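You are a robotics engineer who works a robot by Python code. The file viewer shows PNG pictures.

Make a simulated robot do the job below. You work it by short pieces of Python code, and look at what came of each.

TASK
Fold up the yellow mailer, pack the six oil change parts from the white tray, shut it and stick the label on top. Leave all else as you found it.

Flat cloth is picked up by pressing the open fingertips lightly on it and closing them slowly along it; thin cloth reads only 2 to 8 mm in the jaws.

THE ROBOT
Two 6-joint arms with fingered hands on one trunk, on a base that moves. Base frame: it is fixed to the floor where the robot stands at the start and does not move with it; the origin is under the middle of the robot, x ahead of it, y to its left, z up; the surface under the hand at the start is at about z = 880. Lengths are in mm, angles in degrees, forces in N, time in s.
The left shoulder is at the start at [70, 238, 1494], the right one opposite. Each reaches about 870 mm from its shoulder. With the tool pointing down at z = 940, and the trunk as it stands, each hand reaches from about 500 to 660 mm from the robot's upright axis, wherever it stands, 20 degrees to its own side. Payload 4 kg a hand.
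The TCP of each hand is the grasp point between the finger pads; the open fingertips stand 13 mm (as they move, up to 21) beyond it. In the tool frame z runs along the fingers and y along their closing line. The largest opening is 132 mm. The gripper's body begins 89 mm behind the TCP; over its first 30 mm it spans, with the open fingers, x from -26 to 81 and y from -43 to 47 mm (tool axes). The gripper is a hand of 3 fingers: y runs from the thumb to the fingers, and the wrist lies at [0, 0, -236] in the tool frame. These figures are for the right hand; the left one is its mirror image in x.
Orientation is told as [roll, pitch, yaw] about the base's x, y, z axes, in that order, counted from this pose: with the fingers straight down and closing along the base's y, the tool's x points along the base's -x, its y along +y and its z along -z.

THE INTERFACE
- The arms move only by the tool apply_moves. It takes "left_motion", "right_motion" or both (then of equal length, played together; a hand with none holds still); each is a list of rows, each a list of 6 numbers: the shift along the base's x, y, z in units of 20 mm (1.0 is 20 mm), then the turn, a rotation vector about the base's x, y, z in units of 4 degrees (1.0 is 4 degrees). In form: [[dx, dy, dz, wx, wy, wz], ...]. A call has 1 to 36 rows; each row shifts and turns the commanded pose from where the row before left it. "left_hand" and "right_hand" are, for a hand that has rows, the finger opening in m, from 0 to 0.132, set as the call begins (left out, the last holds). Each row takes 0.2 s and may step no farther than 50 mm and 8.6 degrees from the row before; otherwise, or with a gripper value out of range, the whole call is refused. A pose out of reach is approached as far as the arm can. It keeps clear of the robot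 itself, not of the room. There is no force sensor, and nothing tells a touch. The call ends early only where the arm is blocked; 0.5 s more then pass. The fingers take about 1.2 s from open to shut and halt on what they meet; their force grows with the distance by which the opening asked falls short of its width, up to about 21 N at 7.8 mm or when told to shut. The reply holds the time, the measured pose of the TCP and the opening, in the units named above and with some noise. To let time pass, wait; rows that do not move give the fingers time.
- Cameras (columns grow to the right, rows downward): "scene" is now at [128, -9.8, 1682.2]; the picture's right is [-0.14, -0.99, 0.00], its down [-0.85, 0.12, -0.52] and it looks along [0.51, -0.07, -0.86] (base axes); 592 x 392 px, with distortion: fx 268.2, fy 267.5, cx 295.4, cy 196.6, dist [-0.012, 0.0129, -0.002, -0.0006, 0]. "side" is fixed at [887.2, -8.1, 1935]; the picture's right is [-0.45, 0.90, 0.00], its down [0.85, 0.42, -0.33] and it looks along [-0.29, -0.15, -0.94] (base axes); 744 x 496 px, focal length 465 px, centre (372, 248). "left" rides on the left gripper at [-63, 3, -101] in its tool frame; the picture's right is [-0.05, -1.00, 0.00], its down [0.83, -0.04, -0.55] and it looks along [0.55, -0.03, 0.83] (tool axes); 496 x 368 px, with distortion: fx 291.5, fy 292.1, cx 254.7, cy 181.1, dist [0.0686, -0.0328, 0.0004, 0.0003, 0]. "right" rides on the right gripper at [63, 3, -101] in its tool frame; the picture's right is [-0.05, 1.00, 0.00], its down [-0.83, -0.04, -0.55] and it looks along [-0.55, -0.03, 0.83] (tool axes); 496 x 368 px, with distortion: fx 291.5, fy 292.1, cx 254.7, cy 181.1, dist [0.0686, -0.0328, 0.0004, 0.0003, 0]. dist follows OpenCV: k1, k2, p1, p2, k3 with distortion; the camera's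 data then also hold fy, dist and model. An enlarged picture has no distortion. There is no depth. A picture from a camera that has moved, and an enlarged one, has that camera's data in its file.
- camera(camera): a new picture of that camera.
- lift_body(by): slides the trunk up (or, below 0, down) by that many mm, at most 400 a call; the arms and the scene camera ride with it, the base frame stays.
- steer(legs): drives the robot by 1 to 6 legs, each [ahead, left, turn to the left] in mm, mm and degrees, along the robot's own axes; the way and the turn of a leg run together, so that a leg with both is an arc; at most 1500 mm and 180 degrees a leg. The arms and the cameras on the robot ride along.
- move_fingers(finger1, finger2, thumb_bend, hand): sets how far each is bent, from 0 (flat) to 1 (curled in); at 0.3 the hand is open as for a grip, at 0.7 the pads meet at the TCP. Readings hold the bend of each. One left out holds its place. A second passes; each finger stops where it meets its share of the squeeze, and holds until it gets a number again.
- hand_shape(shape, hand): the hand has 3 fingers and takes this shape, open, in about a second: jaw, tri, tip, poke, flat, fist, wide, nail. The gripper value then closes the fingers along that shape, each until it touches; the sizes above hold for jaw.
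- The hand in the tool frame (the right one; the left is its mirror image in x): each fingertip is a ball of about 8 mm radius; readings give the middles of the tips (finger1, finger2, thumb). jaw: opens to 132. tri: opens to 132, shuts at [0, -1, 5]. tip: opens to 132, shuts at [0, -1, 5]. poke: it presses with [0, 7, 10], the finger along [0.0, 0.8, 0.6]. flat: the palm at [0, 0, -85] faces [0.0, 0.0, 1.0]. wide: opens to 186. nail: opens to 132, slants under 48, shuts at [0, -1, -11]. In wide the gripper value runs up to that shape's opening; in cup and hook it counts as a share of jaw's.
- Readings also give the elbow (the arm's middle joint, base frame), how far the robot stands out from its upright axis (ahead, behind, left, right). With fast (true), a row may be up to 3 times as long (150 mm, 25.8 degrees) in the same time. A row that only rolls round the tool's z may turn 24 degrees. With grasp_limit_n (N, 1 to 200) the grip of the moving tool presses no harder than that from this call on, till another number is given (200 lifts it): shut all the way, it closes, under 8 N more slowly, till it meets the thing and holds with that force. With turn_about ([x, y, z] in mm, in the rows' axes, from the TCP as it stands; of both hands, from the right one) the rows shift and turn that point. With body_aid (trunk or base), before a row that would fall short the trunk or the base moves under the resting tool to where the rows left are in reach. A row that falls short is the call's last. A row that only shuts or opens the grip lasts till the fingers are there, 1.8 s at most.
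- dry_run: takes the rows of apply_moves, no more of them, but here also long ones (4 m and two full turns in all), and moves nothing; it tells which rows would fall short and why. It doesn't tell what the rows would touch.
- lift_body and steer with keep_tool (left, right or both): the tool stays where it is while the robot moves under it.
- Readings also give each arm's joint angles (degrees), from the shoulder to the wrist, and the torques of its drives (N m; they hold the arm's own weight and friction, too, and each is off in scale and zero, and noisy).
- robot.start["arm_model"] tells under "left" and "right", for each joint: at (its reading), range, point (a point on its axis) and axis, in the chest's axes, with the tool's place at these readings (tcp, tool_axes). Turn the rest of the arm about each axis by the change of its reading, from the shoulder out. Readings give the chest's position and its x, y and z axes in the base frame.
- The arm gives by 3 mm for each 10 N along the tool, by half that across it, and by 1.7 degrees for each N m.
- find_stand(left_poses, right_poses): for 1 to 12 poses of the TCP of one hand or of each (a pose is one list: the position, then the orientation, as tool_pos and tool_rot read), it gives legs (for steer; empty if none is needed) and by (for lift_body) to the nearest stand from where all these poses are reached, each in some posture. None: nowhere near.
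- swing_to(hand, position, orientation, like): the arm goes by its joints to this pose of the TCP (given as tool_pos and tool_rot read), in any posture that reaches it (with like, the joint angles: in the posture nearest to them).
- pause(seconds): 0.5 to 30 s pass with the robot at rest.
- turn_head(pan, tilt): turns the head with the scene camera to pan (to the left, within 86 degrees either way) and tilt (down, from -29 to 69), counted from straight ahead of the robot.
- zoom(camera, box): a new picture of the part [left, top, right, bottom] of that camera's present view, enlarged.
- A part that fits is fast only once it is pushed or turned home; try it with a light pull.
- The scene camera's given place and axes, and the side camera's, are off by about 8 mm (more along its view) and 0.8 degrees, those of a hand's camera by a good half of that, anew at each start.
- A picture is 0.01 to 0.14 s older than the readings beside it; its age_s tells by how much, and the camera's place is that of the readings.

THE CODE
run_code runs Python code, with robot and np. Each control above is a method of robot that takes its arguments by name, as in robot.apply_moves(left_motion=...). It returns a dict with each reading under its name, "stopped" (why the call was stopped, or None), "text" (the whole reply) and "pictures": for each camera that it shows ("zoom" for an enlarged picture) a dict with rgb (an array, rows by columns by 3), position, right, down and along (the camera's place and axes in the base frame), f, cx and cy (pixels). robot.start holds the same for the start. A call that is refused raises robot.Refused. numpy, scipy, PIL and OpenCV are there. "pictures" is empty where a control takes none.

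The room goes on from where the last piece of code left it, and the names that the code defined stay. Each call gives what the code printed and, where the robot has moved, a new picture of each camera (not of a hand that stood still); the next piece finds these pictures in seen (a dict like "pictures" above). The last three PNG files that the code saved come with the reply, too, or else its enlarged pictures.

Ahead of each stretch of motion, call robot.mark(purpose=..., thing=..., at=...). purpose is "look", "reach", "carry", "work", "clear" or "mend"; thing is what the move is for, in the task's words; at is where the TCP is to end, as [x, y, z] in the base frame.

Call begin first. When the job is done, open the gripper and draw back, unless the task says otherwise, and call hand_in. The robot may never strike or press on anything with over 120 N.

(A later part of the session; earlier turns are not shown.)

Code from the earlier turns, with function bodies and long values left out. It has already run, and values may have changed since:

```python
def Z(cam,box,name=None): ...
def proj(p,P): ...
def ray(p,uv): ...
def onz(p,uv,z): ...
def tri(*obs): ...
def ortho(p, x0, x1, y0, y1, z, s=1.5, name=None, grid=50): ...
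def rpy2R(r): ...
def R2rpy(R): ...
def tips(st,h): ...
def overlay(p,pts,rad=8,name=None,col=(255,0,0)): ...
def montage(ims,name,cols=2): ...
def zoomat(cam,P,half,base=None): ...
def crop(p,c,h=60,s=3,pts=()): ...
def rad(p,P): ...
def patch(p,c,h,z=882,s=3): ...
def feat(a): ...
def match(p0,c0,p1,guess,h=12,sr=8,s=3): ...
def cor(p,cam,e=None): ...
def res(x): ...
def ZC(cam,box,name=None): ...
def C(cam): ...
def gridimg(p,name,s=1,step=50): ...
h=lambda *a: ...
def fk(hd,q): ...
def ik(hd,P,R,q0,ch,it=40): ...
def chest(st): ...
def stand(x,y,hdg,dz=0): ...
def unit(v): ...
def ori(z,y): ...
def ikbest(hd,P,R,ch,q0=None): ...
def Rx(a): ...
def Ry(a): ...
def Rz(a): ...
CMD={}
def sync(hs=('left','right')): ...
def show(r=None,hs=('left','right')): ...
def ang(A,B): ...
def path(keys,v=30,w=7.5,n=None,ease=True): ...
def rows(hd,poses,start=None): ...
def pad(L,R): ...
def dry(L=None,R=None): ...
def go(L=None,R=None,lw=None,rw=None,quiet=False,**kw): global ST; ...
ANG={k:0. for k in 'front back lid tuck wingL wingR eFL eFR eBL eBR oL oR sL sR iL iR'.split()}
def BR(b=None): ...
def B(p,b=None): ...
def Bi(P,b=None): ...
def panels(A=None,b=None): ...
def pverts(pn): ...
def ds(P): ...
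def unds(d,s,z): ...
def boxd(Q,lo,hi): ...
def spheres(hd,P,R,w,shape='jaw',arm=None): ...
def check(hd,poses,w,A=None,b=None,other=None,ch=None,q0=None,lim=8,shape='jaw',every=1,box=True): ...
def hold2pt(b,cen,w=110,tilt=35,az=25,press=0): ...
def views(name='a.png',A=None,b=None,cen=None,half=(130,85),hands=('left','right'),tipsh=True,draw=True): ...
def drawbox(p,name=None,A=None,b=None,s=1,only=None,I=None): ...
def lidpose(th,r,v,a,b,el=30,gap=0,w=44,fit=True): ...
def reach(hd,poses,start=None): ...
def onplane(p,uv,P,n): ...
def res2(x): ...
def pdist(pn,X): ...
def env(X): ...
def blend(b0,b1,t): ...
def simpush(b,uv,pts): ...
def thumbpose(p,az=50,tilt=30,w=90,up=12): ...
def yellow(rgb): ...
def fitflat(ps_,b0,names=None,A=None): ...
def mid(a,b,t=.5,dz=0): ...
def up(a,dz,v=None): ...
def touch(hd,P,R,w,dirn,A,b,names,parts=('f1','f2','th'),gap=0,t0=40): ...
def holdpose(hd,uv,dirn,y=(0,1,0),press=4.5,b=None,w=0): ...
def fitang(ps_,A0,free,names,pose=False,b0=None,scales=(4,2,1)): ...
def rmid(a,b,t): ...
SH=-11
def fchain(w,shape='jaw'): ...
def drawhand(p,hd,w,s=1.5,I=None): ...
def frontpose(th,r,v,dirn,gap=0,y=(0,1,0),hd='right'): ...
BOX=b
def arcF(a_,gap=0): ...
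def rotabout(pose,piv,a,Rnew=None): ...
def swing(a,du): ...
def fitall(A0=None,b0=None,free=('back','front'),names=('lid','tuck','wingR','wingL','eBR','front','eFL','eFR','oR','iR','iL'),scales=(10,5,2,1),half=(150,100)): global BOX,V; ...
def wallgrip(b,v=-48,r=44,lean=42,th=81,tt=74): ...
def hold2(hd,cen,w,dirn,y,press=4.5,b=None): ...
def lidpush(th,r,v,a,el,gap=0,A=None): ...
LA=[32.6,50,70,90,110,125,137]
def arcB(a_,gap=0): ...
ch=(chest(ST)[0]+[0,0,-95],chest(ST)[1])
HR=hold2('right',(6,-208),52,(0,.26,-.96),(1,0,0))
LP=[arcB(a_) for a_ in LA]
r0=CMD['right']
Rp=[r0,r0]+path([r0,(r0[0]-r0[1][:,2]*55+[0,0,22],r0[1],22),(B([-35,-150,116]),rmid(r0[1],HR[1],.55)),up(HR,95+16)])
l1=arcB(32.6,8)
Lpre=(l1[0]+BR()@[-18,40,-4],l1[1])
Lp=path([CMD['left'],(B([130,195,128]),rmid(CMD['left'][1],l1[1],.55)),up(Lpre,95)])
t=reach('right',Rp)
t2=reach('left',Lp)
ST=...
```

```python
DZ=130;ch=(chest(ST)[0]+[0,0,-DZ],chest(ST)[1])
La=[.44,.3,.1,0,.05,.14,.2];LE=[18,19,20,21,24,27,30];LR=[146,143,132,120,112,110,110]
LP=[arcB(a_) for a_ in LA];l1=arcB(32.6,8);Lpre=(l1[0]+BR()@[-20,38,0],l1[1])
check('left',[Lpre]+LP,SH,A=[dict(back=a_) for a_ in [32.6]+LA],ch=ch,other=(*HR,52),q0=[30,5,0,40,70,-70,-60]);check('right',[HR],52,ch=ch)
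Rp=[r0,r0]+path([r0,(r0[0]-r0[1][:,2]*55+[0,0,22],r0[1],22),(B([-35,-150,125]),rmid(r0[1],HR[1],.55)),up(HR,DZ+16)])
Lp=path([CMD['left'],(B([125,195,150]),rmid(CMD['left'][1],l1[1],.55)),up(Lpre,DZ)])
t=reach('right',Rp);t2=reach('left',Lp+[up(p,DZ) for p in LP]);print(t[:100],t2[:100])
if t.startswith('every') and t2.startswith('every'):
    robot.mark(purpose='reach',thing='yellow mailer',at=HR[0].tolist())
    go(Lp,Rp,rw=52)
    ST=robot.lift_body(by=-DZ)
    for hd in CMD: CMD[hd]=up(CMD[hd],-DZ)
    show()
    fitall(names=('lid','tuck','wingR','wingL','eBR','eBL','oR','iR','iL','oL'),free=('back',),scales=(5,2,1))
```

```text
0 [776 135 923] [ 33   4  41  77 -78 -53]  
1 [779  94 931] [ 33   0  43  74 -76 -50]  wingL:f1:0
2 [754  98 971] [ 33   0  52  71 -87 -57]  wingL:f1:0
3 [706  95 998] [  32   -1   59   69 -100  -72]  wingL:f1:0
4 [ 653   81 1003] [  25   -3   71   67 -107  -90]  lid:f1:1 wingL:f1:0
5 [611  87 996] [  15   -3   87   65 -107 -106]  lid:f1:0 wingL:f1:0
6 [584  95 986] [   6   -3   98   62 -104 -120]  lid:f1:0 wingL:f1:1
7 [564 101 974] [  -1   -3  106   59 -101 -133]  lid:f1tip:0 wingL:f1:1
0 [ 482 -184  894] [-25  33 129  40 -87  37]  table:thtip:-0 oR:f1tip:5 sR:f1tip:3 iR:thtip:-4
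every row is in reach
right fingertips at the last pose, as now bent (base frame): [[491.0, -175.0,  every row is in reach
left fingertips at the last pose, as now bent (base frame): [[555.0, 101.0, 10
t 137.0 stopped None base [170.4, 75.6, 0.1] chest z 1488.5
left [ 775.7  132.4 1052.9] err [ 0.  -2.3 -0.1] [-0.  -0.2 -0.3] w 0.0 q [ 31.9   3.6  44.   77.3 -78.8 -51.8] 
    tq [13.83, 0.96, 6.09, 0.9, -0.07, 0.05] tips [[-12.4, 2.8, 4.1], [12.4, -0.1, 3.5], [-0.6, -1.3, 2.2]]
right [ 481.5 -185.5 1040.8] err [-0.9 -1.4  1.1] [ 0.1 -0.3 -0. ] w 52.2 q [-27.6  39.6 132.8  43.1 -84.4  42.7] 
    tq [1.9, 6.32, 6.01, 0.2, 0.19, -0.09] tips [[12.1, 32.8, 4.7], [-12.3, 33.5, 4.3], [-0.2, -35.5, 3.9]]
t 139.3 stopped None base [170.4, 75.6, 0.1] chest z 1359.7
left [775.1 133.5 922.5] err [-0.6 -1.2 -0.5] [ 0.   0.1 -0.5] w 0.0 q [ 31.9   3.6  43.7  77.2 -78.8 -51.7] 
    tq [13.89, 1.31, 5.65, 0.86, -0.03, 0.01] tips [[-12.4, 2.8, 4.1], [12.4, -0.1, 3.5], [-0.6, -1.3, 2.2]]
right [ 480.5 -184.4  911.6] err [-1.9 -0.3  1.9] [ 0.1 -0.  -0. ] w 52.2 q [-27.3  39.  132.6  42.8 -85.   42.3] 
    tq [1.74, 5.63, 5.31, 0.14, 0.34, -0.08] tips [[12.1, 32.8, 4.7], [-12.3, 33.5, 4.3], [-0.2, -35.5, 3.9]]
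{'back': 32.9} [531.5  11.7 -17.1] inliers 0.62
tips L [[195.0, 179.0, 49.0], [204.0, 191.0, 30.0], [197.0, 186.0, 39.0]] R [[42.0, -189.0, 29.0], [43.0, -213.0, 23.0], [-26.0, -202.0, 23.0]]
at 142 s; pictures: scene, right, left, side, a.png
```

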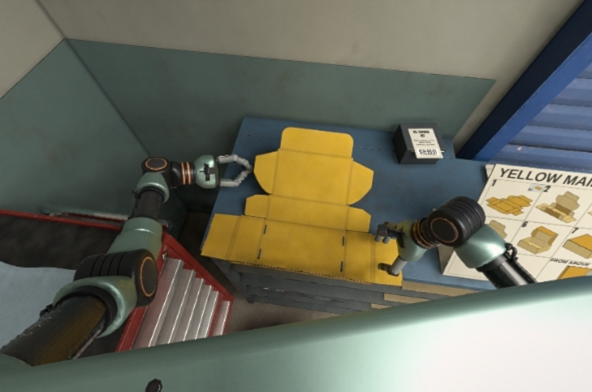

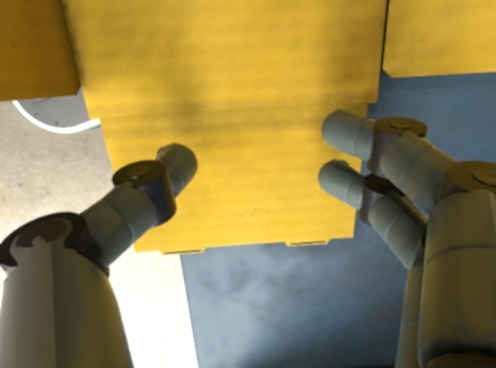

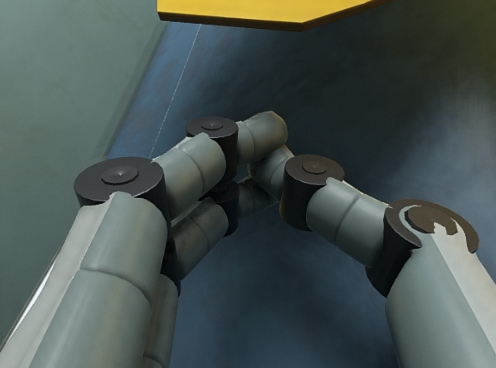

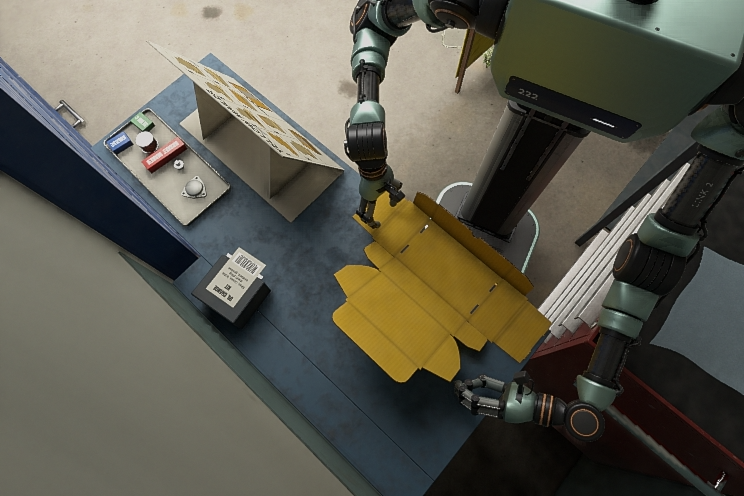

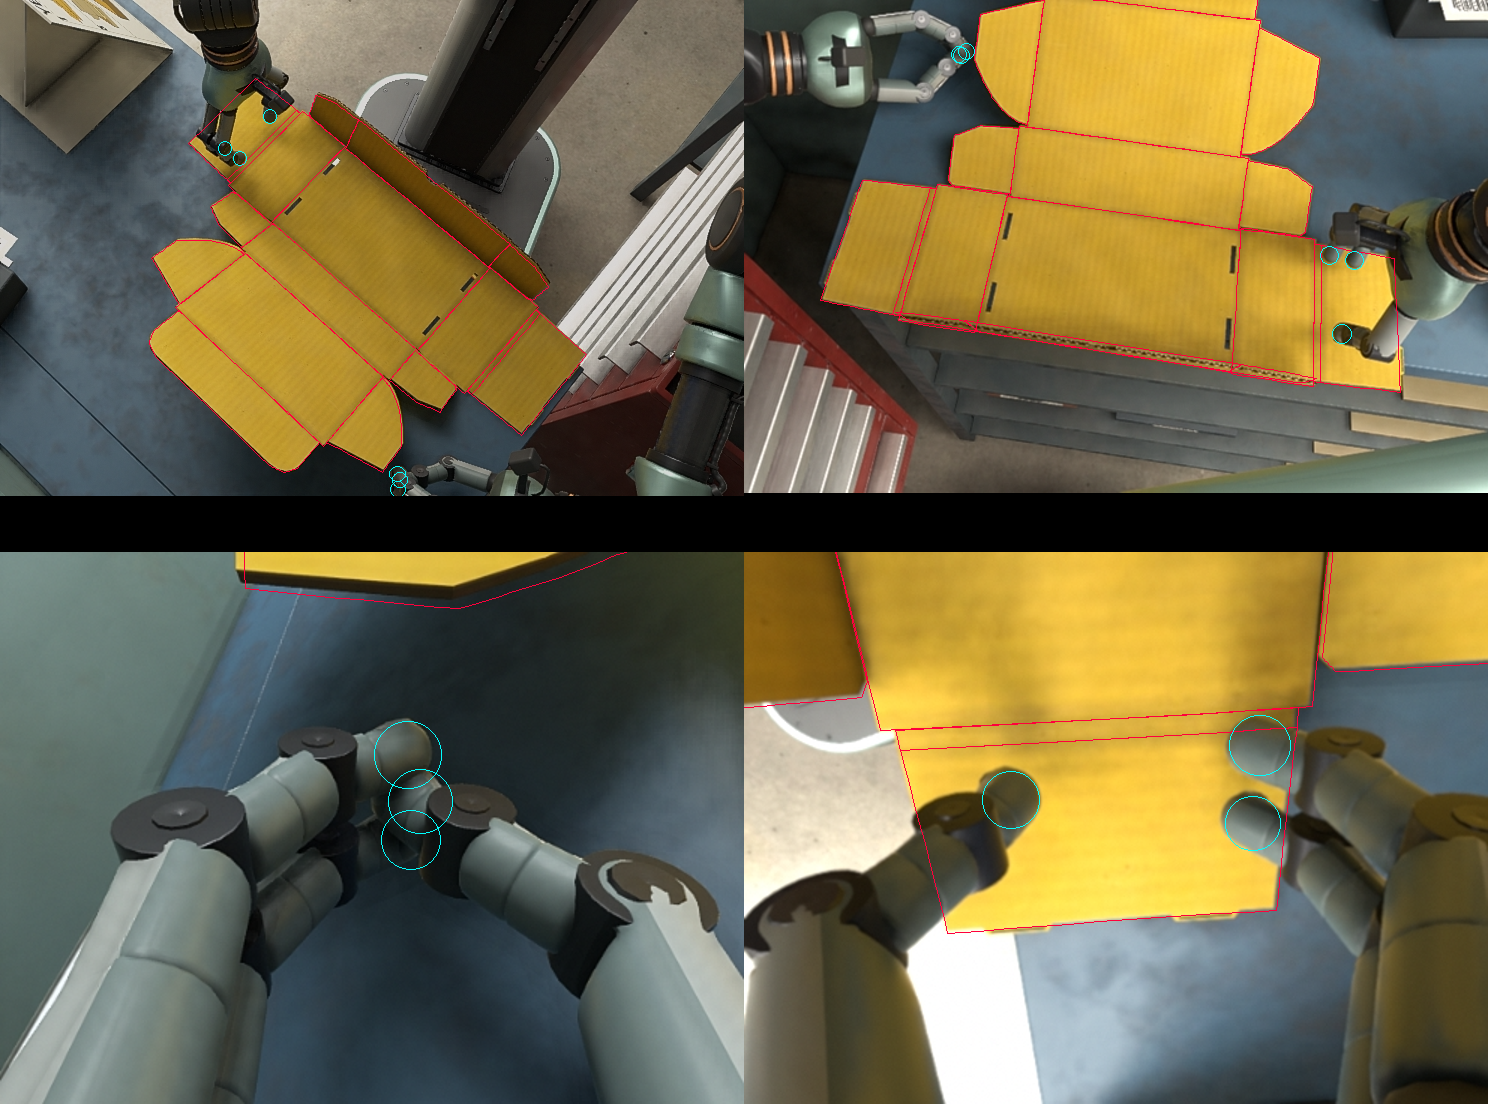

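```python
HR=hold2('right',(10,-208),52,(0,.26,-.96),(1,0,0),press=5.5)
Lp=path([CMD['left'],(*arcB(32.9,6),12)]);Rp=path([CMD['right'],HR],n=len(Lp))
robot.mark(purpose='reach',thing='yellow mailer',at=Lp[-1][0].tolist())
go(Lp,Rp)
Lp=path([CMD['left']]+[(*arcB(a_),15) for a_ in(38,50,60,70,80,90,100,110,120,128,135)],w=7);t=reach('left',Lp);print(len(Lp),t[:100])
if t.startswith('every'):
    robot.mark(purpose='work',thing='yellow mailer',at=Lp[-1][0].tolist())
    go(L=Lp);show(hs=['right'])
    V=views(A=dict(back=135),cen=B([0,0,70]),half=(125,95))
```

```text
t 144.6 stopped None base [170.4, 75.5, 0.1] chest z 1359.5
left [776.8  92.1 925.6] err [-0.8  0.  -0.1] [-0.1  0.3 -0. ] w 0.0 q [ 32.4  -0.6  43.5  74.1 -75.9 -50.8] 
    tq [12.98, 0.18, 6.27, 0.71, -0.16, 0.05] tips [[-12.4, 2.8, 4.1], [12.4, -0.1, 3.5], [-0.6, -1.3, 2.2]]
right [ 478.3 -187.1  899.3] err [-2.8 -1.5  6.6] [0.3 0.6 0.3] w 50.8 q [-27.3  37.5 130.3  42.4 -84.5  40. ] 
    tq [-0.8, 5.27, 1.7, -0.11, 0.19, -0.17] tips [[12.1, 32.8, 4.7], [-12.3, 33.5, 4.3], [-0.1, -33.8, 4.0]]
19 every row is in reach
left fingertips at the last pose, as now bent (base frame): [[553.0, 100.0, 96
t 149.6 stopped None base [170.4, 75.6, 0.1] chest z 1359.0
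left [563.2  98.4 976.5] err [ 0.7 -1.5 -0.2] [0.1 0.  0.1] w 0.0 q [  -1.    -3.7  106.3   58.5 -102.3 -131.2] 
    tq [5.98, -1.5, 5.85, 0.73, 0.02, 0.03] tips [[-12.4, 2.8, 4.1], [12.4, -0.1, 3.5], [-0.6, -1.3, 2.2]]
t 149.6 stopped None base [170.4, 75.6, 0.1] chest z 1359.0
right [ 479.3 -186.5  899.4] err [-1.8 -0.9  6.7] [0.2 0.2 0.1] w 52.0 q [-27.3  37.2 130.2  42.2 -84.3  40. ] 
    tq [-2.51, 6.26, 1.55, -0.46, -0.22, -0.11] tips [[12.1, 32.8, 4.7], [-11.6, 33.7, 6.0], [-0.6, -35.0, 3.4]]
at 151 s; pictures: scene, right, left, side, a.png
```

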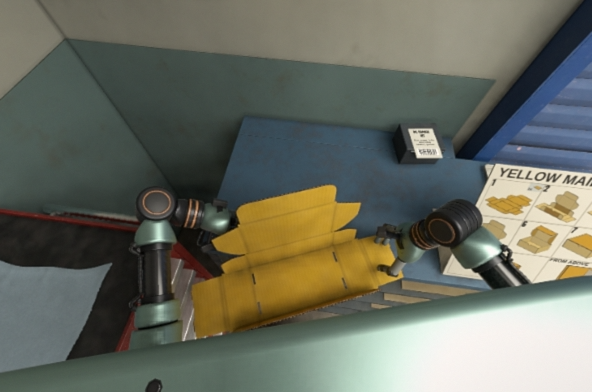

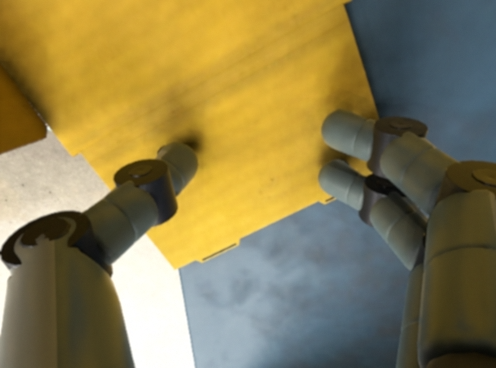

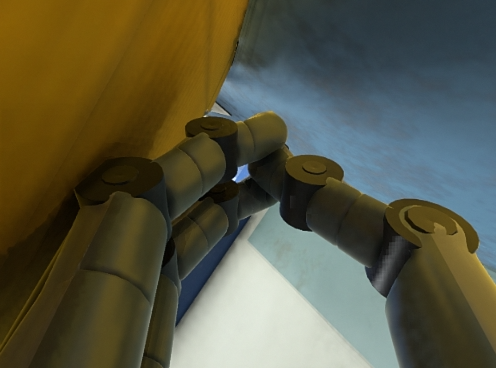

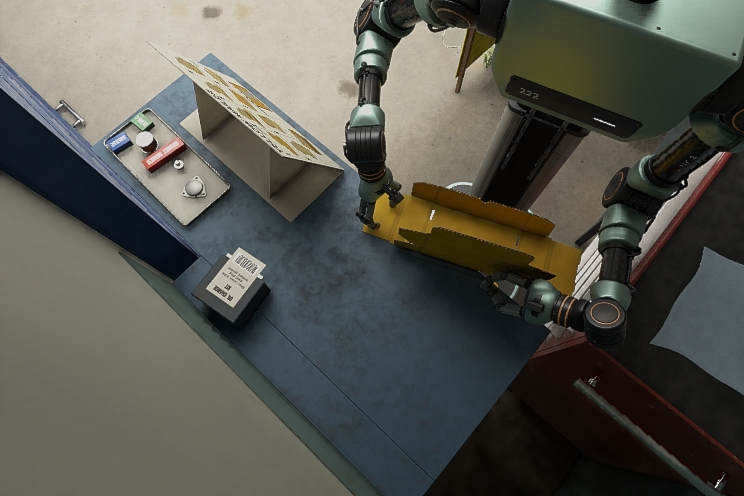

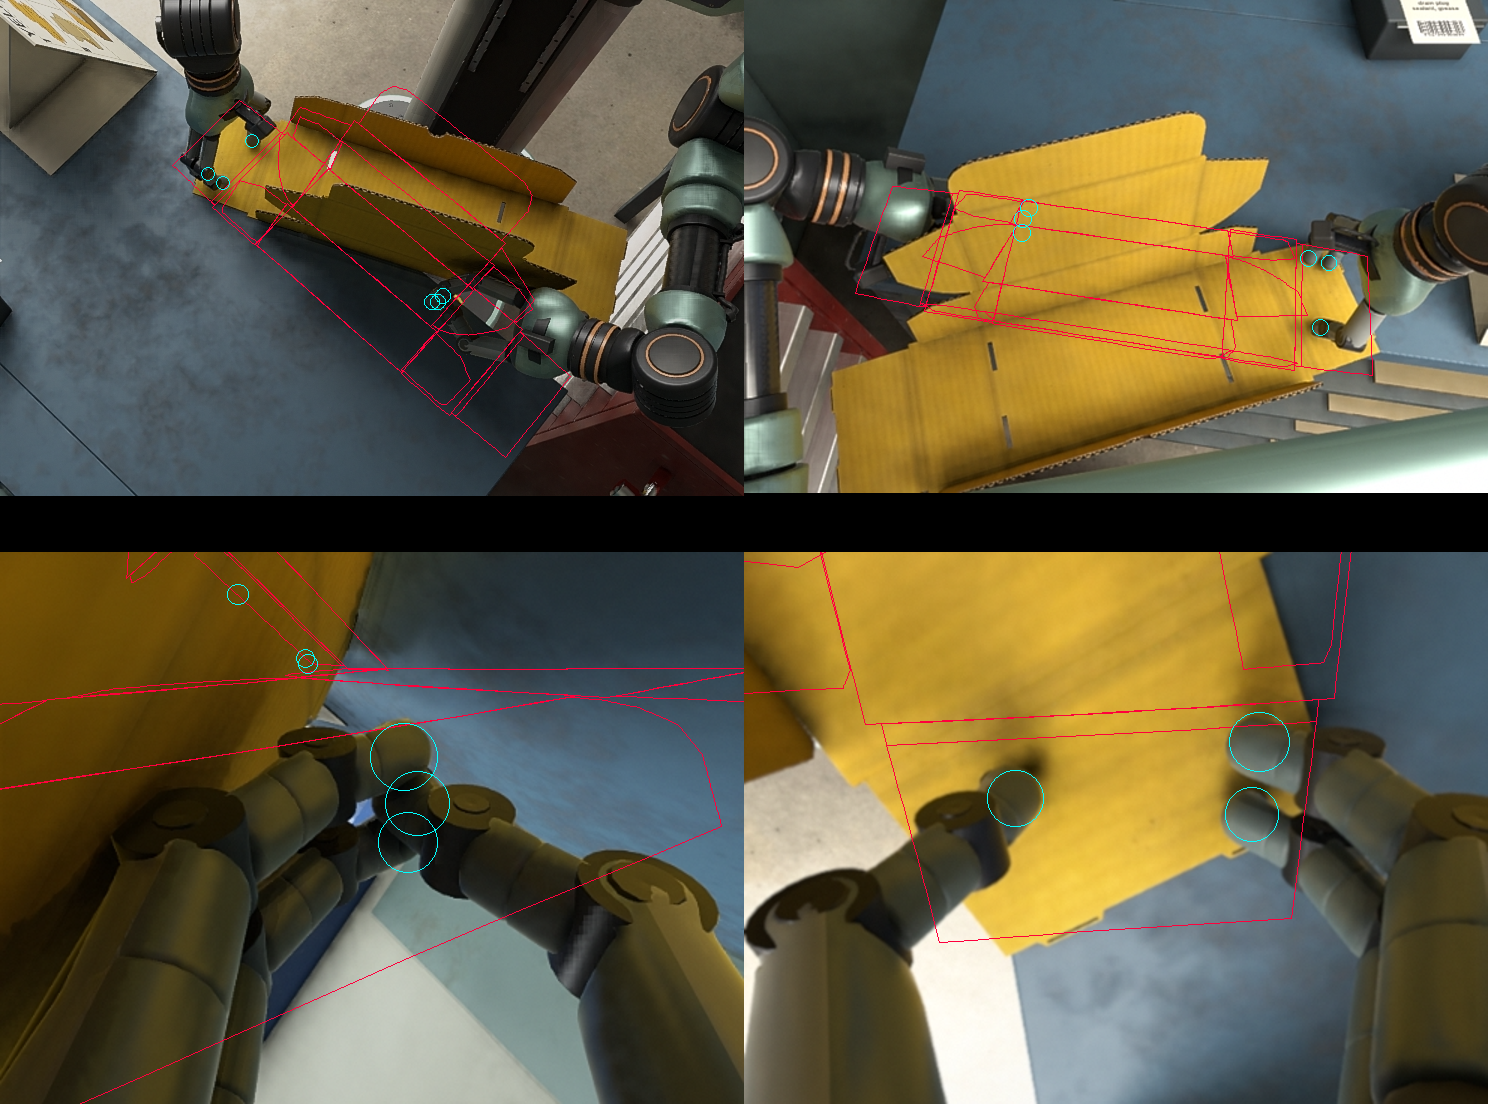

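```python
piv=B([-20,-200,0]);b0=dict(c=piv+Rz(22)@(BOX['c']-piv),yaw=BOX['yaw']+22);BOXp=dict(BOX)
fitall(dict(back=85),b0,names=('lid','tuck','wingR','wingL','eBR','eBL','oR','iR','iL','oL','front','eFL','eFR'),free=('back','front'),scales=(15,8,4,2,1))
pn=panels()
for n in('base','iL','iR'): print(n,ds(pverts(pn[n])).round().tolist())
```

```text
{'back': 70.3, 'front': -20.4} [439.6  33.    8.6] inliers 0.36
tips L [[122.0, 49.0, 85.0], [138.0, 37.0, 100.0], [132.0, 45.0, 92.0]] R [[42.0, -225.0, 17.0], [33.0, -246.0, 10.0], [-25.0, -208.0, 11.0]]
base [[-67.0, 403.0, 882.0], [55.0, 347.0, 882.0], [-39.0, 141.0, 882.0], [-161.0, 197.0, 882.0]]
iL [[-74.0, 73.0, 882.0], [-104.0, 12.0, 882.0], [-216.0, 63.0, 882.0], [-190.0, 126.0, 882.0]]
iR [[-33.0, 471.0, 882.0], [-2.0, 532.0, 882.0], [110.0, 481.0, 882.0], [84.0, 418.0, 882.0]]
at 156 s; pictures: a.png
```

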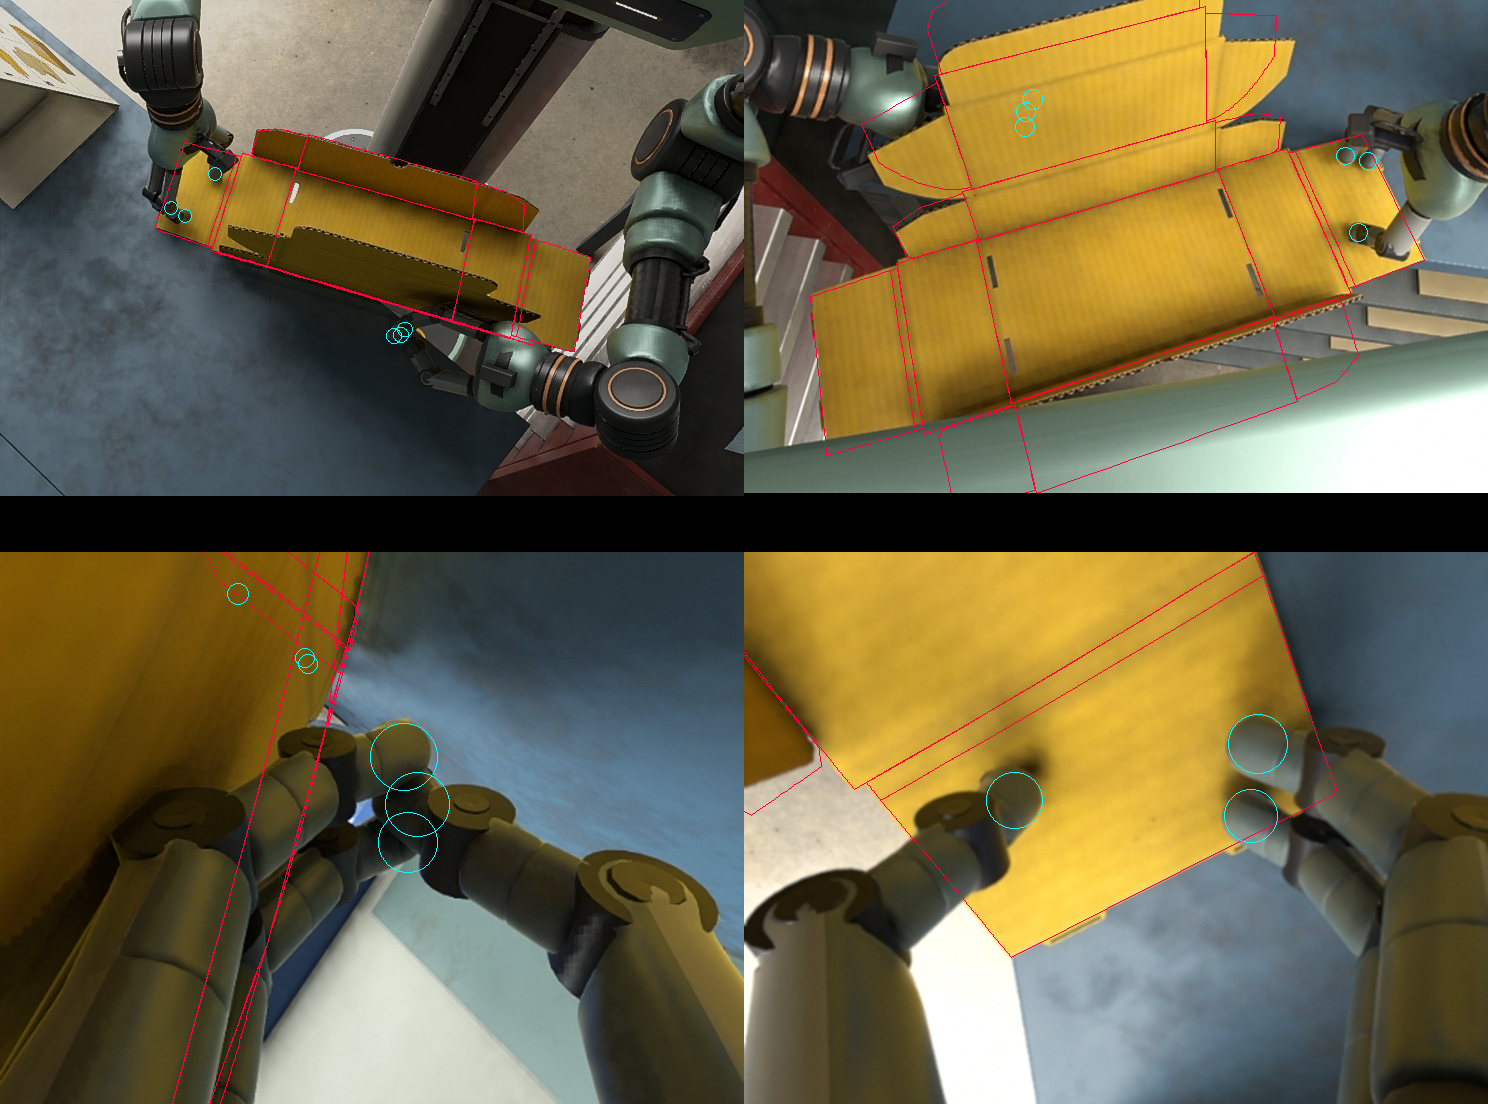

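```python
ANG.update(front=81,back=90)
A,_=fitang([V['side'],V['scene']],dict(ANG,back=88),['back'],['lid','tuck','wingR','wingL'],scales=(3,1.5,1));ANG.update(A)
pv=np.linalg.solve(BR(BOXp)[:2,:2]-BR()[:2,:2],(BOX['c']-BOXp['c'])[:2]);print('pivot',pv,B([*pv,0]))
piv=B([*pv,0])
def swb(a): return dict(c=piv+Rz(a)@(BOX['c']-piv),yaw=BOX['yaw']+a)
Rf=ori((.42,-.76,-.5),(0.1,-.5,1))
def fpush(b,gap=0,r=24,v=92):
    t=np.radians(81);rh=np.array([-np.cos(t),0,np.sin(t)]);no=np.array([-np.sin(t),0,-np.cos(t)])
    R=Rz((b['yaw']-BOX['yaw'])*.1)@Rf
    return touch('left',B(np.array([-67,v,-1])+rh*r,b)-R[:,2]*4,R,SH,BR(b)@no,None,b,('front','eFL'),gap=gap),R
l0=CMD['left']
keys=[l0,(B([158,62,78]),l0[1],14),(B([172,120,72]),l0[1],20),(B([160,195,85]),rmid(l0[1],Rf,.1)),(B([20,205,112]),rmid(l0[1],Rf,.5)),(B([-105,165,100]),Rf),(fpush(BOX,12)[0]+[0,8,22],Rf,20),(*fpush(BOX,3),12)]
Lp=path(keys,v=30)
check('left',Lp,SH,A=[dict(back=a_) for a_ in [80,70,60,50]+[40]*40])
PP=[fpush(swb(a_)) for a_ in(0,-9,-18,-27)]
check('left',PP,SH,b=[swb(a_) for a_ in(0,-9,-18,-27)],A=dict(back=40),q0=[-40,0,0,125,60,-60,-100]);print(reach('left',Lp+PP)[:300])
```

```text
{'back': 79.8}  inliers 0.36
pivot [ -32.3 -209.2] [ 439.  -178.7  882.8]
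0 [569 102 973] [   0   -2  104   60 -102 -132]  lid:f1:2 wingL:f1:8
1 [580 108 965] [   2   -1  100   61 -100 -133]  lid:f1:-7 wingL:f1:-3
2 [587 118 961] [   3    1   98   63 -100 -134]  lid:f2:-11 wingL:palm:-18
3 [589 133 958] [   4    4   97   65  -99 -134]  lid:f2:-9 wingL:palm:-18
4 [591 153 956] [   4    7   96   69  -98 -135]  lid:f1:-7 wingL:f1:-8
5 [592 176 955] [   4   11   95   73  -98 -136]  chest:cam:18 lid:f2tip:-0 wingL:f1:-8
6 [588 207 957] [   3   17   96   79  -96 -134]  chest:cam:-9 wingL:f1:-9
7 [577 240 964] [   0   25   97   86  -93 -133]  chest:cam:-18 wingL:f2tip:3
8 [564 250 970] [  -4   29  101   90  -89 -129]  chest:cam:-12
9 [542 249 976] [ -11   33  107   94  -82 -124]  chest:cam:-3
10 [512 247 984] [ -20   39  114   98  -72 -120]  chest:cam:9
11 [478 244 990] [ -30   48  122  103  -59 -118]  
12 [445 241 994] [ -42   59  128  111  -44 -120]  
13 [416 236 995] [ -55   70  132  123  -27 -128]  
14 [383 227 993] [ -66   76  136  143  -14 -146] IK!6 
15 [350 213 991] [ -66   68  140  132  -10 -139] IK!65 
16 [324 197 988] [ -66   51  143   99  -17 -112] IK!95 
17 [311 182 983] [ -66   33  144   85  -28 -103] IK!109 
18 [312 167 976] [ -66   19  142   78  -39 -103] IK!88 
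19 [314 151 962] [ -66    7  139   73  -49 -106] IK!65 
20 [316 135 946] [ -66   -2  136   70  -55 -110] IK!45 eFL:f2tip:7
21 [319 123 931] [ -66   -7  132   67  -58 -112] IK!26 
22 [323 117 919] [ -66   -9  130   66  -58 -114] IK!11 front:f2:7 eFL:f2:8
23 [327 113 908] [ -65   -9  128   66  -58 -114]  front:f2:5 eFL:f2:7
24 [330 113 904] [ -64   -9  127   66  -58 -114]  front:f2:3 eFL:f2:5
0 [333 113 904] [ -64   -9  127   65  -58 -113]  front:f2:0 eFL:f2:2
1 [380 126 904] [ -55   -4  126   63  -59 -103]  front:f2tip:0 eFL:f2:3
2 [429 131 904] [-46  -1 124  61 -62 -95]  front:f2tip:0 eFL:f2:4
3 [478 128 904] [-36  -2 120  58 -66 -90]  front:f2tip:0 eFL:f2:4
left hand would fall short: row 15, 16, 17 (row 15: joint 1 at its end (1 is at the shoulder); short by 5.0 mm and 1.0 degrees; another posture of the arm reaches the last pose; with body_aid the robot looks for a place from which the rows are in reach)
left fingertips at the last pose, as now bent
at 158 s; pictures: scene, side
```

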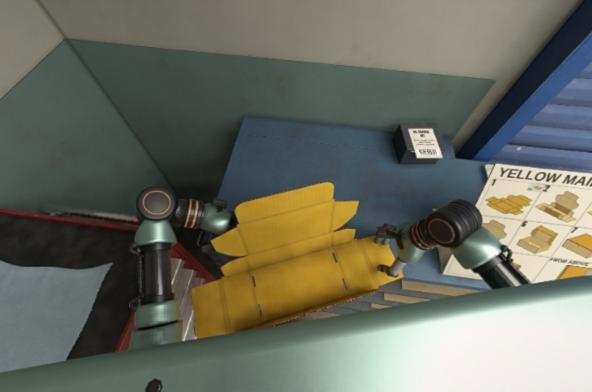

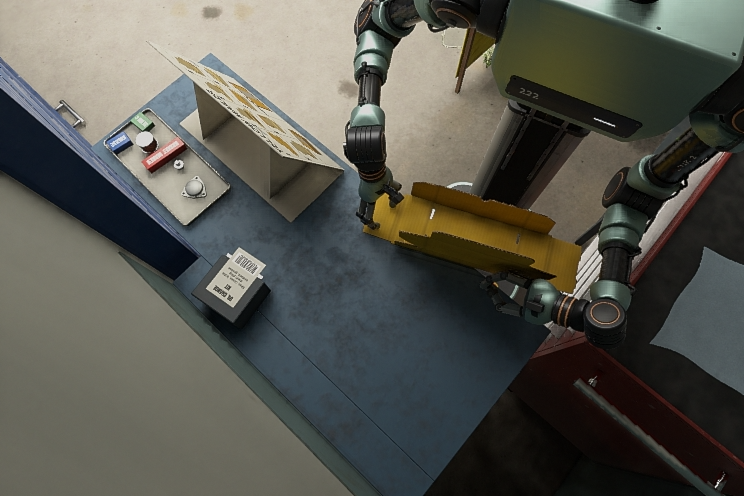

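```python
Rf=ori((0.03,-.2,-1),(.85,-.5,0))
def epush(b,gap=0,v=222,dz=-3):
    R=Rz((b['yaw']-BOX['yaw'])*.3)@Rf
    return touch('left',B([-64,v,-1.5+dz],b)-R[:,2]*3.5,R,SH,BR(b)@[-1,0,0],None,b,('iL','sL','oL'),gap=gap),R
keys=[l0,(B([152,65,112]),l0[1],14),(B([162,130,132]),l0[1],24),(B([152,200,150]),rmid(l0[1],Rf,.15)),(B([40,215,110]),rmid(l0[1],Rf,.65)),(epush(BOX,16)[0]+[0,0,40],Rf),(*epush(BOX,12),14),(*epush(BOX,2),8)]
Lp=path(keys,v=30)
check('left',Lp,SH,A=[dict(back=a_) for a_ in [78,72,68,66,66,66,66]+[40]*40])
PP=[epush(swb(a_)) for a_ in(0,-9,-18,-27)]
check('left',PP,SH,b=[swb(a_) for a_ in(0,-9,-18,-27)],A=dict(back=40),q0=[-40,0,0,125,20,-90,-30]);print(reach('left',Lp+PP)[:300])
print(Bi(PP[0][0]+np.array([[-12,3,3.5],[12,3,3.5],[0,-3,3]])@PP[0][1].T))
```

```text
0 [568 102 981] [   0   -2  105   60 -102 -131]  lid:f1:-5 wingL:f1:1
1 [577 110 988] [   2   -1  105   62 -102 -129]  lid:f1:-11 wingL:f1:-9
2 [580 121 996] [   3    2  105   64 -102 -128]  lid:f2:-11 tuck:f2:4 wingL:f1:-11
3 [ 580  139 1002] [   3    6  106   69 -102 -127]  lid:f2:-9 wingL:f1:-8
4 [ 580  164 1009] [   4   11  106   74 -101 -126]  lid:f2:5 wingL:f1:-9
5 [ 580  189 1016] [   4   17  106   79  -99 -124]  wingL:f1:-9
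6 [ 574  223 1025] [   0   26  110   85  -93 -117]  wingL:f1:7
7 [ 564  250 1032] [  -4   36  115   91  -85 -110]  
8 [ 554  253 1032] [  -8   41  119   90  -79 -101]  
9 [ 544  253 1031] [-12  44 124  88 -74 -92]  
10 [ 532  253 1028] [-16  48 128  85 -70 -83]  
11 [ 520  253 1023] [-20  50 132  81 -66 -73]  
12 [ 507  253 1018] [-23  52 136  75 -64 -62]  
13 [ 493  253 1012] [-26  52 140  69 -64 -52]  
14 [ 478  252 1005] [-29  50 143  62 -67 -43]  
15 [461 252 999] [-31  46 144  56 -73 -36] IK!16 
16 [444 251 992] [-34  40 144  49 -79 -31] IK!37 
17 [418 250 983] [-39  31 144  41 -85 -29] IK!61 
18 [386 247 971] [-46  18 144  30 -91 -34] IK!83 
19 [352 243 959] [-54  -1 144  17 -94 -46] IK!96 
20 [323 240 945] [-61 -10 144   9 -92 -53] IK!102 
21 [303 237 931] [-63 -10 144   4 -90 -53] IK!102 
22 [299 237 918] [-61 -10 144  -1 -91 -51] IK!96 
23 [300 237 901] [-60 -10 144  -1 -88 -51] IK!78 
24 [302 237 886] [-59 -10 144  -1 -86 -50] IK!68 
25 [305 238 882] [-58 -10 144  -1 -86 -49] IK!65 
26 [312 239 882] [-56 -10 144  -1 -88 -48] IK!61 iL:f2:6
27 [317 240 882] [-55 -10 143  -1 -88 -47] IK!58 iL:f2:2
0 [319 240 882] [-55 -10 143  -1 -89 -47] IK!56 iL:f2:0
1 [387 254 882] [-38  -9 138   4 -99 -38]  iL:f2:0
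2 [456 256 882] [ -23   -6  129    6 -106  -36]  iL:f2:0
3 [524 248 882] [ -10   -7  118    5 -109  -38]  iL:f2:0
left hand would fall short: row 16, 17, 18, 19, 20, 21, 22, 23, 24, 25, 26, 27, 28, 29, 30, 31 (row 16: joint 3 at its end (1 is at the shoulder); short by 16.0 mm and 6.0 degrees; another posture of the arm reaches the last pose; with body_aid the robot looks for a place from which the rows are in 
[[-93.2 211.   -2.3]
 [-78.2 229.4  -6. ]
 [-90.4 223.9  -4.4]]
at 160 s; pictures: scene, side
```

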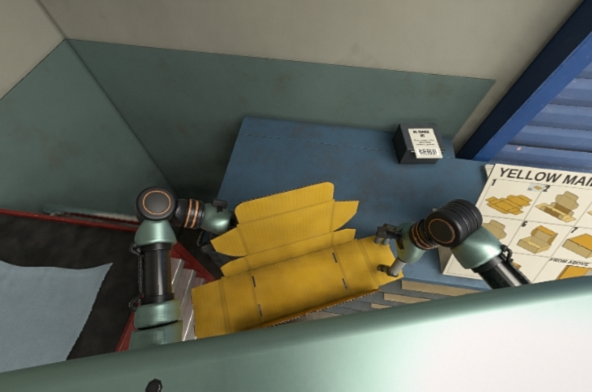

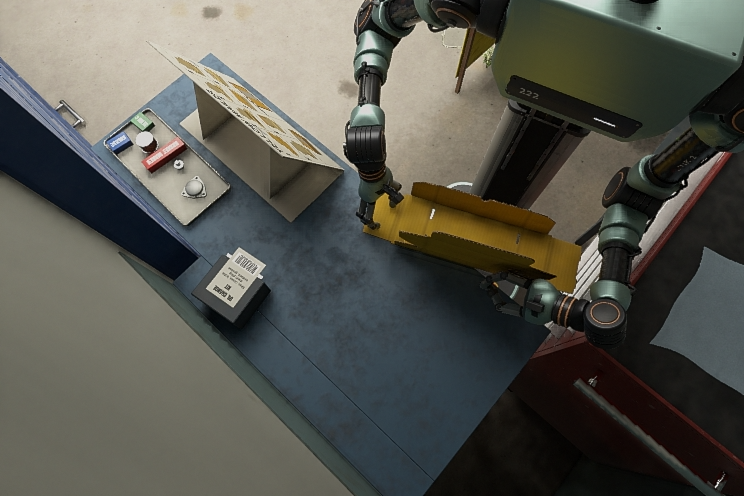

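```python
import inspect
print(ST['text'] if 'text' in ST else ST.keys())
print(BOX, ANG)
for h in CMD: print(h, CMD[h][0].round(1), np.round(R2rpy(CMD[h][1]),1))
from PIL import Image
ims={}
for c in ['scene','side','left','right']:
    p=robot.camera(camera=c)['pictures'][c]
    ims[c]=p['rgb']
Image.fromarray(ims['scene']).resize((1184,784),Image.LANCZOS).save('s1.png')
Image.fromarray(ims['side']).resize((1488,992),Image.LANCZOS).save('s2.png')
Image.fromarray(np.hstack([ims['left'],ims['right']])).save('s3.png')
```

```text
time_s: 149.6
left_tool_pos: [563.2, 98.4, 976.5]
left_tool_rot: [47.3, 43.2, 143.3]
left_width: 0.0
left_shape: jaw
left_bend: [0.73, 0.73, 0.7]
left_fingertips: [[-12.4, 2.8, 4.1], [12.4, -0.1, 3.5], [-0.6, -1.3, 2.2]]
left_joint angles: [-1.0, -3.7, 0.0, 106.3, 58.5, -102.3, -131.2]
left_joint torques: [5.98, -1.5, -0.95, 5.85, 0.73, 0.02, 0.03]
left_elbow: [266.2, 298.2, 1039.5]
right_tool_pos: [479.3, -186.5, 899.4]
right_tool_rot: [3.1, 14.8, -106.2]
right_width: 52.0
right_shape: jaw
right_bend: [0.55, 0.54, 0.54]
right_fingertips: [[12.1, 32.8, 4.7], [-11.6, 33.7, 6.0], [-0.6, -35.0, 3.4]]
right_joint angles: [-27.3, 37.2, 0.0, 130.2, 42.2, -84.3, 40.0]
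right_joint torques: [-2.51, 6.26, 0.01, 1.55, -0.46, -0.22, -0.11]
right_elbow: [153.6, -353.6, 1119.3]
left joints allow a turn about the tool's z of: [40.0, -300.0]
trunk travel left (down, up): [-806.0, 134.0]
robot x, y, heading: [170.4, 75.6, 0.1]
stands out: [454.0, 259.0, 296.0, 508.0]
chest position: [174.3, 79.8, 1359.0]
chest axes: [[1.0, 0.0032, -0.0005], [-0.0032, 1.0, -0.0002], [0.0005, 0.0002, 1.0]]
head pan, tilt: [-7.8, 58.6]
{'c': array([439.6,  33. , 882.8]), 'yaw': np.float64(8.618453093232446)} {'front': 81, 'back': np.float64(79.7549464164784), 'lid': 0.0, 'tuck': 0.0, 'wingL': 0.0, 'wingR': 0.0, 'eFL': 0, 'eFR': 0.0, 'eBL': 0.0, 'eBR': 0.0, 'oL': 0.0, 'oR': 0.0, 'sL': 0.0, 'sR': 0.0, 'iL': 0.0, 'iR': 0.0}
left [562.5  99.9 976.7] [ 47.4  43.3 143.3]
right [ 481.1 -185.6  892.7] [   3.3   14.6 -106.3]
at 162 s; pictures: s1.png, s2.png, s3.png
```

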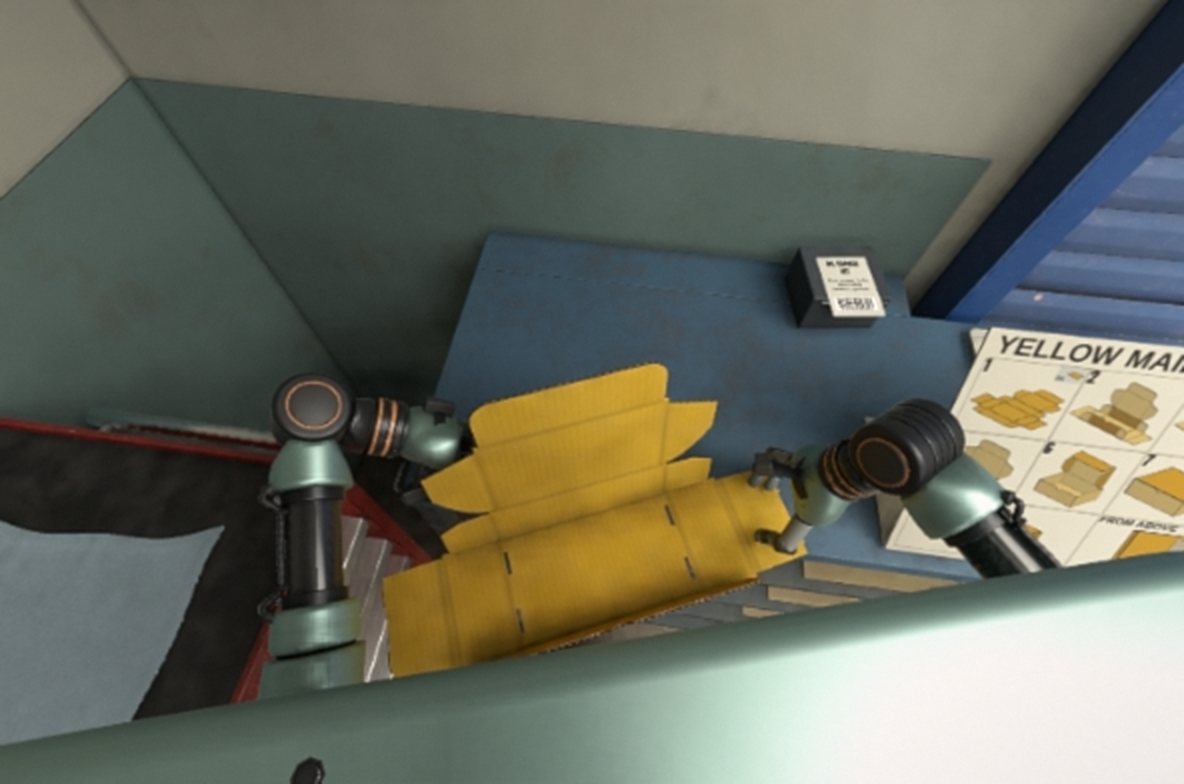

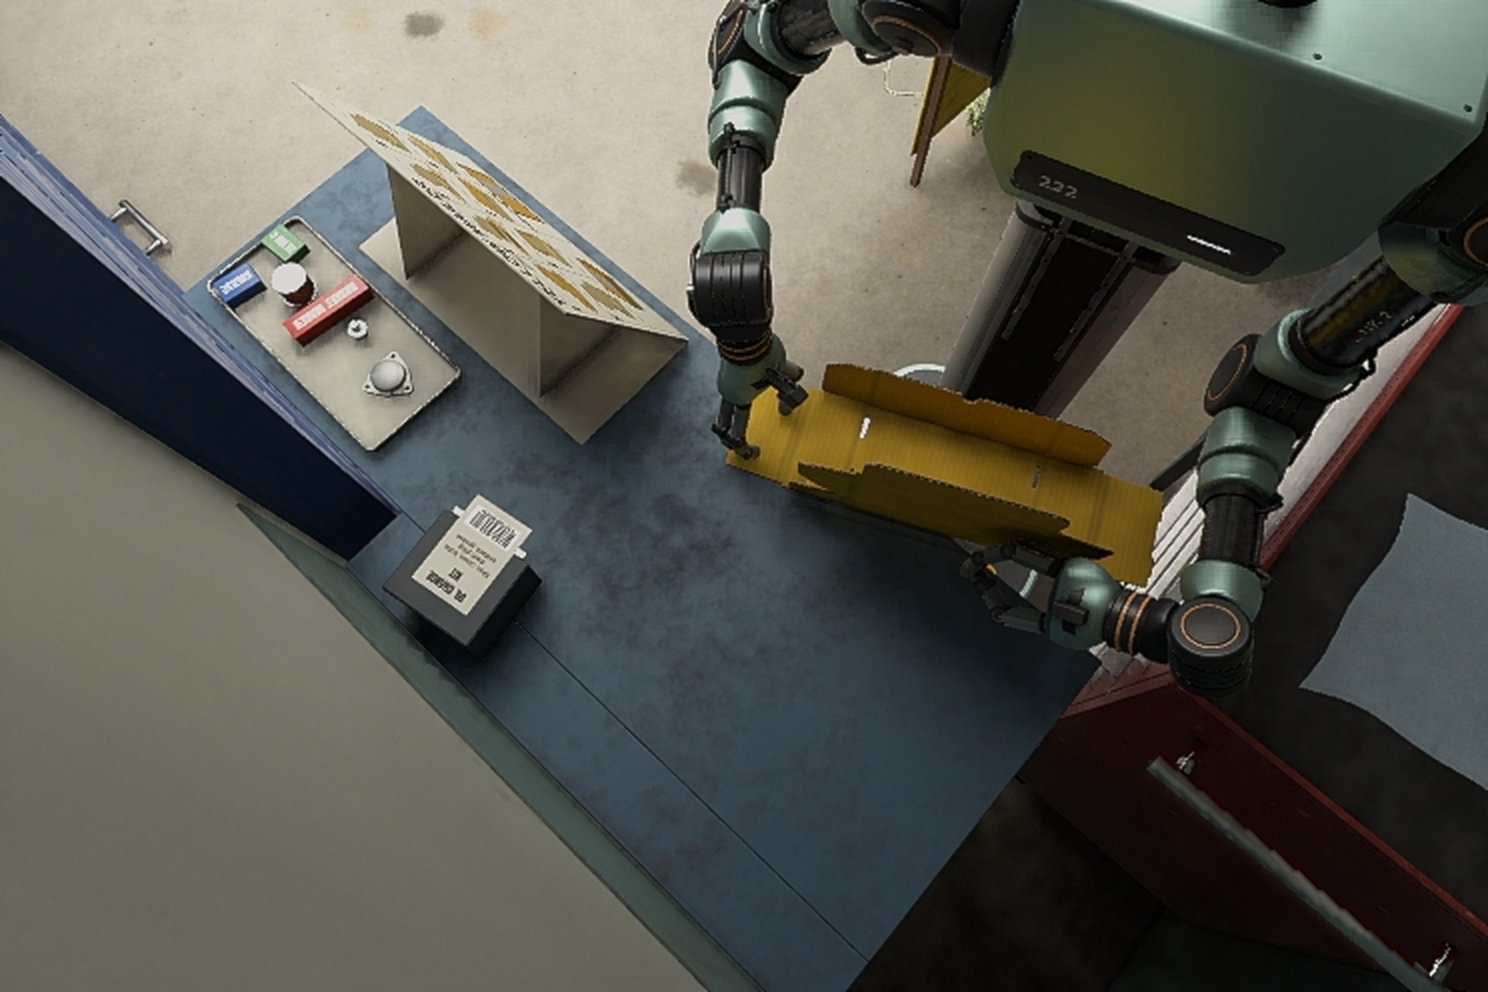

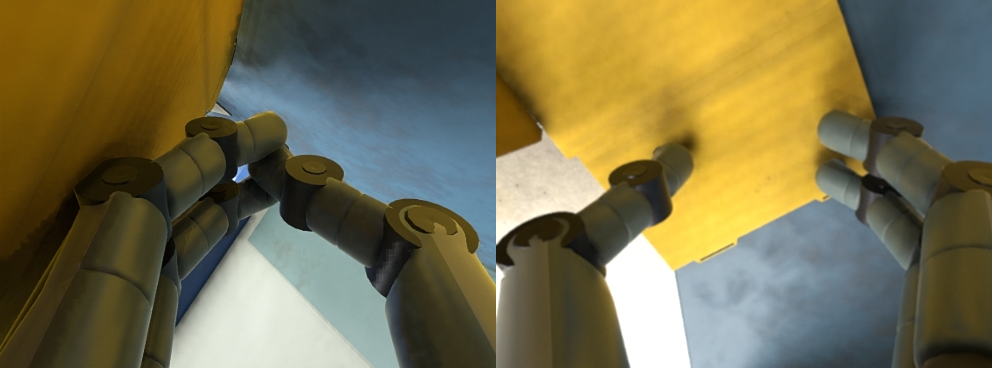

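```python
P,R=CMD['left']
print('TCP box',Bi(P,BOX).round(1)); print('axes in box (cols x,y,z)\n',(BR(BOX).T@R).round(2))
A0={k:0 for k in ANG}
pn=panels(A0,{'c':np.zeros(3),'yaw':0})
print(type(pn))
for k in pn:
    print(k, np.round(pverts(pn[k]),1).tolist() if k in('wingL','eBL','tuck','lid','back','iL','eFL') else '')
print(pn['wingL'])
sp=spheres('left',np.zeros(3),np.eye(3),50)
print(type(sp),len(sp))
for s in sp: print(s)
print(fchain(50)); print(fchain(0)); print(fchain(132))
```

```text
TCP box [131.5  47.7  93.9]
axes in box (cols x,y,z)
 [[ 0.5 -0.8 -0.2]
 [-0.5 -0.1 -0.8]
 [ 0.7  0.5 -0.5]]
<class 'dict'>
base 
front 
back [[67.0, -111.0, -1.0], [136.3, -111.0, -1.0], [136.3, 111.0, -1.0], [67.0, 111.0, -1.0]]
lid [[136.3, -103.0, -1.0], [266.3, -103.0, -1.0], [266.3, 103.0, -1.0], [136.3, 103.0, -1.0]]
tuck [[266.3, -98.0, -1.0], [308.3, -98.0, -1.0], [323.3, -91.0, -1.0], [329.3, -76.0, -1.0], [329.3, 76.0, -1.0], [323.3, 91.0, -1.0], [308.3, 98.0, -1.0], [266.3, 98.0, -1.0]]
eBL [[69.7, 111.0, -1.0], [69.7, 169.0, -1.0], [74.0, 173.3, -1.0], [118.0, 173.3, -1.0], [131.5, 148.0, -1.0], [134.0, 111.0, -1.0]]
eBR 
eFL [[-69.7, 111.0, -1.0], [-69.7, 169.0, -1.0], [-74.0, 173.3, -1.0], [-118.0, 173.3, -1.0], [-131.5, 148.0, -1.0], [-134.0, 111.0, -1.0]]
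eFR 
wingL [[138.8, 103.0, -1.0], [140.3, 113.0, -1.0], [146.3, 125.0, -1.0], [158.3, 139.0, -1.0], [174.3, 151.0, -1.0], [194.3, 163.0, -1.0], [238.3, 163.0, -1.0], [259.8, 103.0, -1.0]]
wingR 
oL 
sL 
iL [[64.0, 189.8, -1.0], [61.5, 257.5, -1.0], [-61.5, 257.5, -1.0], [-64.0, 189.8, -1.0]]
oR 
sR 
iR 
((array([136.3, 103. ,  -1. ]), array([[ 0., -1.,  0.],
       [ 1.,  0.,  0.],
       [ 0.,  0.,  1.]])), [(0, -2.5), (10, -4), (22, -10), (36, -22), (48, -38), (60, -58), (60, -102), (0, -123.5)])
<class 'tuple'> 3
['f1tip', 'f1', 'f1', 'f1', 'f1', 'f1', 'f1', 'f1', 'f1', 'f1', 'f1', 'f2tip', 'f2', 'f2', 'f2', 'f2', 'f2', 'f2', 'f2', 'f2', 'f2', 'f2', 'thtip', 'th', 'th', 'th', 'th', 'th', 'th', 'th', 'th', 'th', 'th', 'palm', 'palm', 'palm', 'palm', 'palm', 'palm', 'neck', 'neck', 'neck', 'wrist', 'cam', 'cam', 'lamp']
[[ -12.    33.5    4.6]
 [ -12.    30.   -88. ]
 [ -12.    35.6  -77.6]
 [ -12.    41.2  -67.2]
 [ -12.    46.8  -56.8]
 [ -12.    52.4  -46.4]
 [ -12.    50.2  -38.5]
 [ -12.    48.   -30.7]
 [ -12.    45.7  -22.8]
 [ -12.    43.5  -14.9]
 [ -12.    38.5   -5.1]
 [  12.    33.5    4.6]
 [  12.    30.   -88. ]
 [  12.    35.6  -77.6]
 [  12.    41.2  -67.2]
 [  12.    46.8  -56.8]
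 [  12.    52.4  -46.4]
 [  12.    50.2  -38.5]
 [  12.    48.   -30.7]
 [  12.    45.7  -22.8]
 [  12.    43.5  -14.9]
 [  12.    38.5   -5.1]
 [   0.   -33.5    4.6]
 [   0.   -30.   -88. ]
 [   0.   -35.6  -77.6]
 [   0.   -41.2  -67.2]
 [   0.   -46.8  -56.8]
 [   0.   -52.4  -46.4]
 [   0.   -50.2  -38.5]
 [   0.   -48.   -30.7]
 [   0.   -45.7  -22.8]
 [   0.   -43.5  -14.9]
 [   0.   -38.5   -5.1]
 [   0.   -20.  -112. ]
 [   0.   -20.  -130. ]
 [   0.     0.  -112. ]
 [   0.     0.  -130. ]
 [   0.    20.  -112. ]
 [   0.    20.  -130. ]
 [   0.     0.  -150. ]
 [   0.     0.  -175. ]
 [   0.     0.  -200. ]
 [   0.     0.  -236. ]
 [ -66.     3.  -104. ]
 [ -42.     3.  -120. ]
 [  30.     0.  -125. ]]
[ 8.  11.5 10.5 10.5 10.5 10.5  9.5  9.5  9.5  9.5  8.5  8.  11.5 10.5
 10.5 10.5 10.5  9.5  9.5  9.5  9.5  8.5  8.  11.5 10.5 10.5 10.5 10.5
  9.5  9.5  9.5  9.5  8.5 28.  28.  28.  28.  28.  28.  38.  38.  38.
 52.  20.  14.  16. ]
[[ 30.  -88. ]
 [ 52.4 -46.4]
 [ 43.5 -14.9]
 [ 33.5   4.6]]
[[ 30.  -88. ]
 [ 45.6 -43.7]
 [ 24.3 -14.2]
 [  8.5   3.6]]
[[ 30.  -88. ]
 [ 58.4 -45.7]
 [ 70.7 -13. ]
 [ 74.5   4.6]]
at 162 s; pictures: none, as the robot has not moved
```

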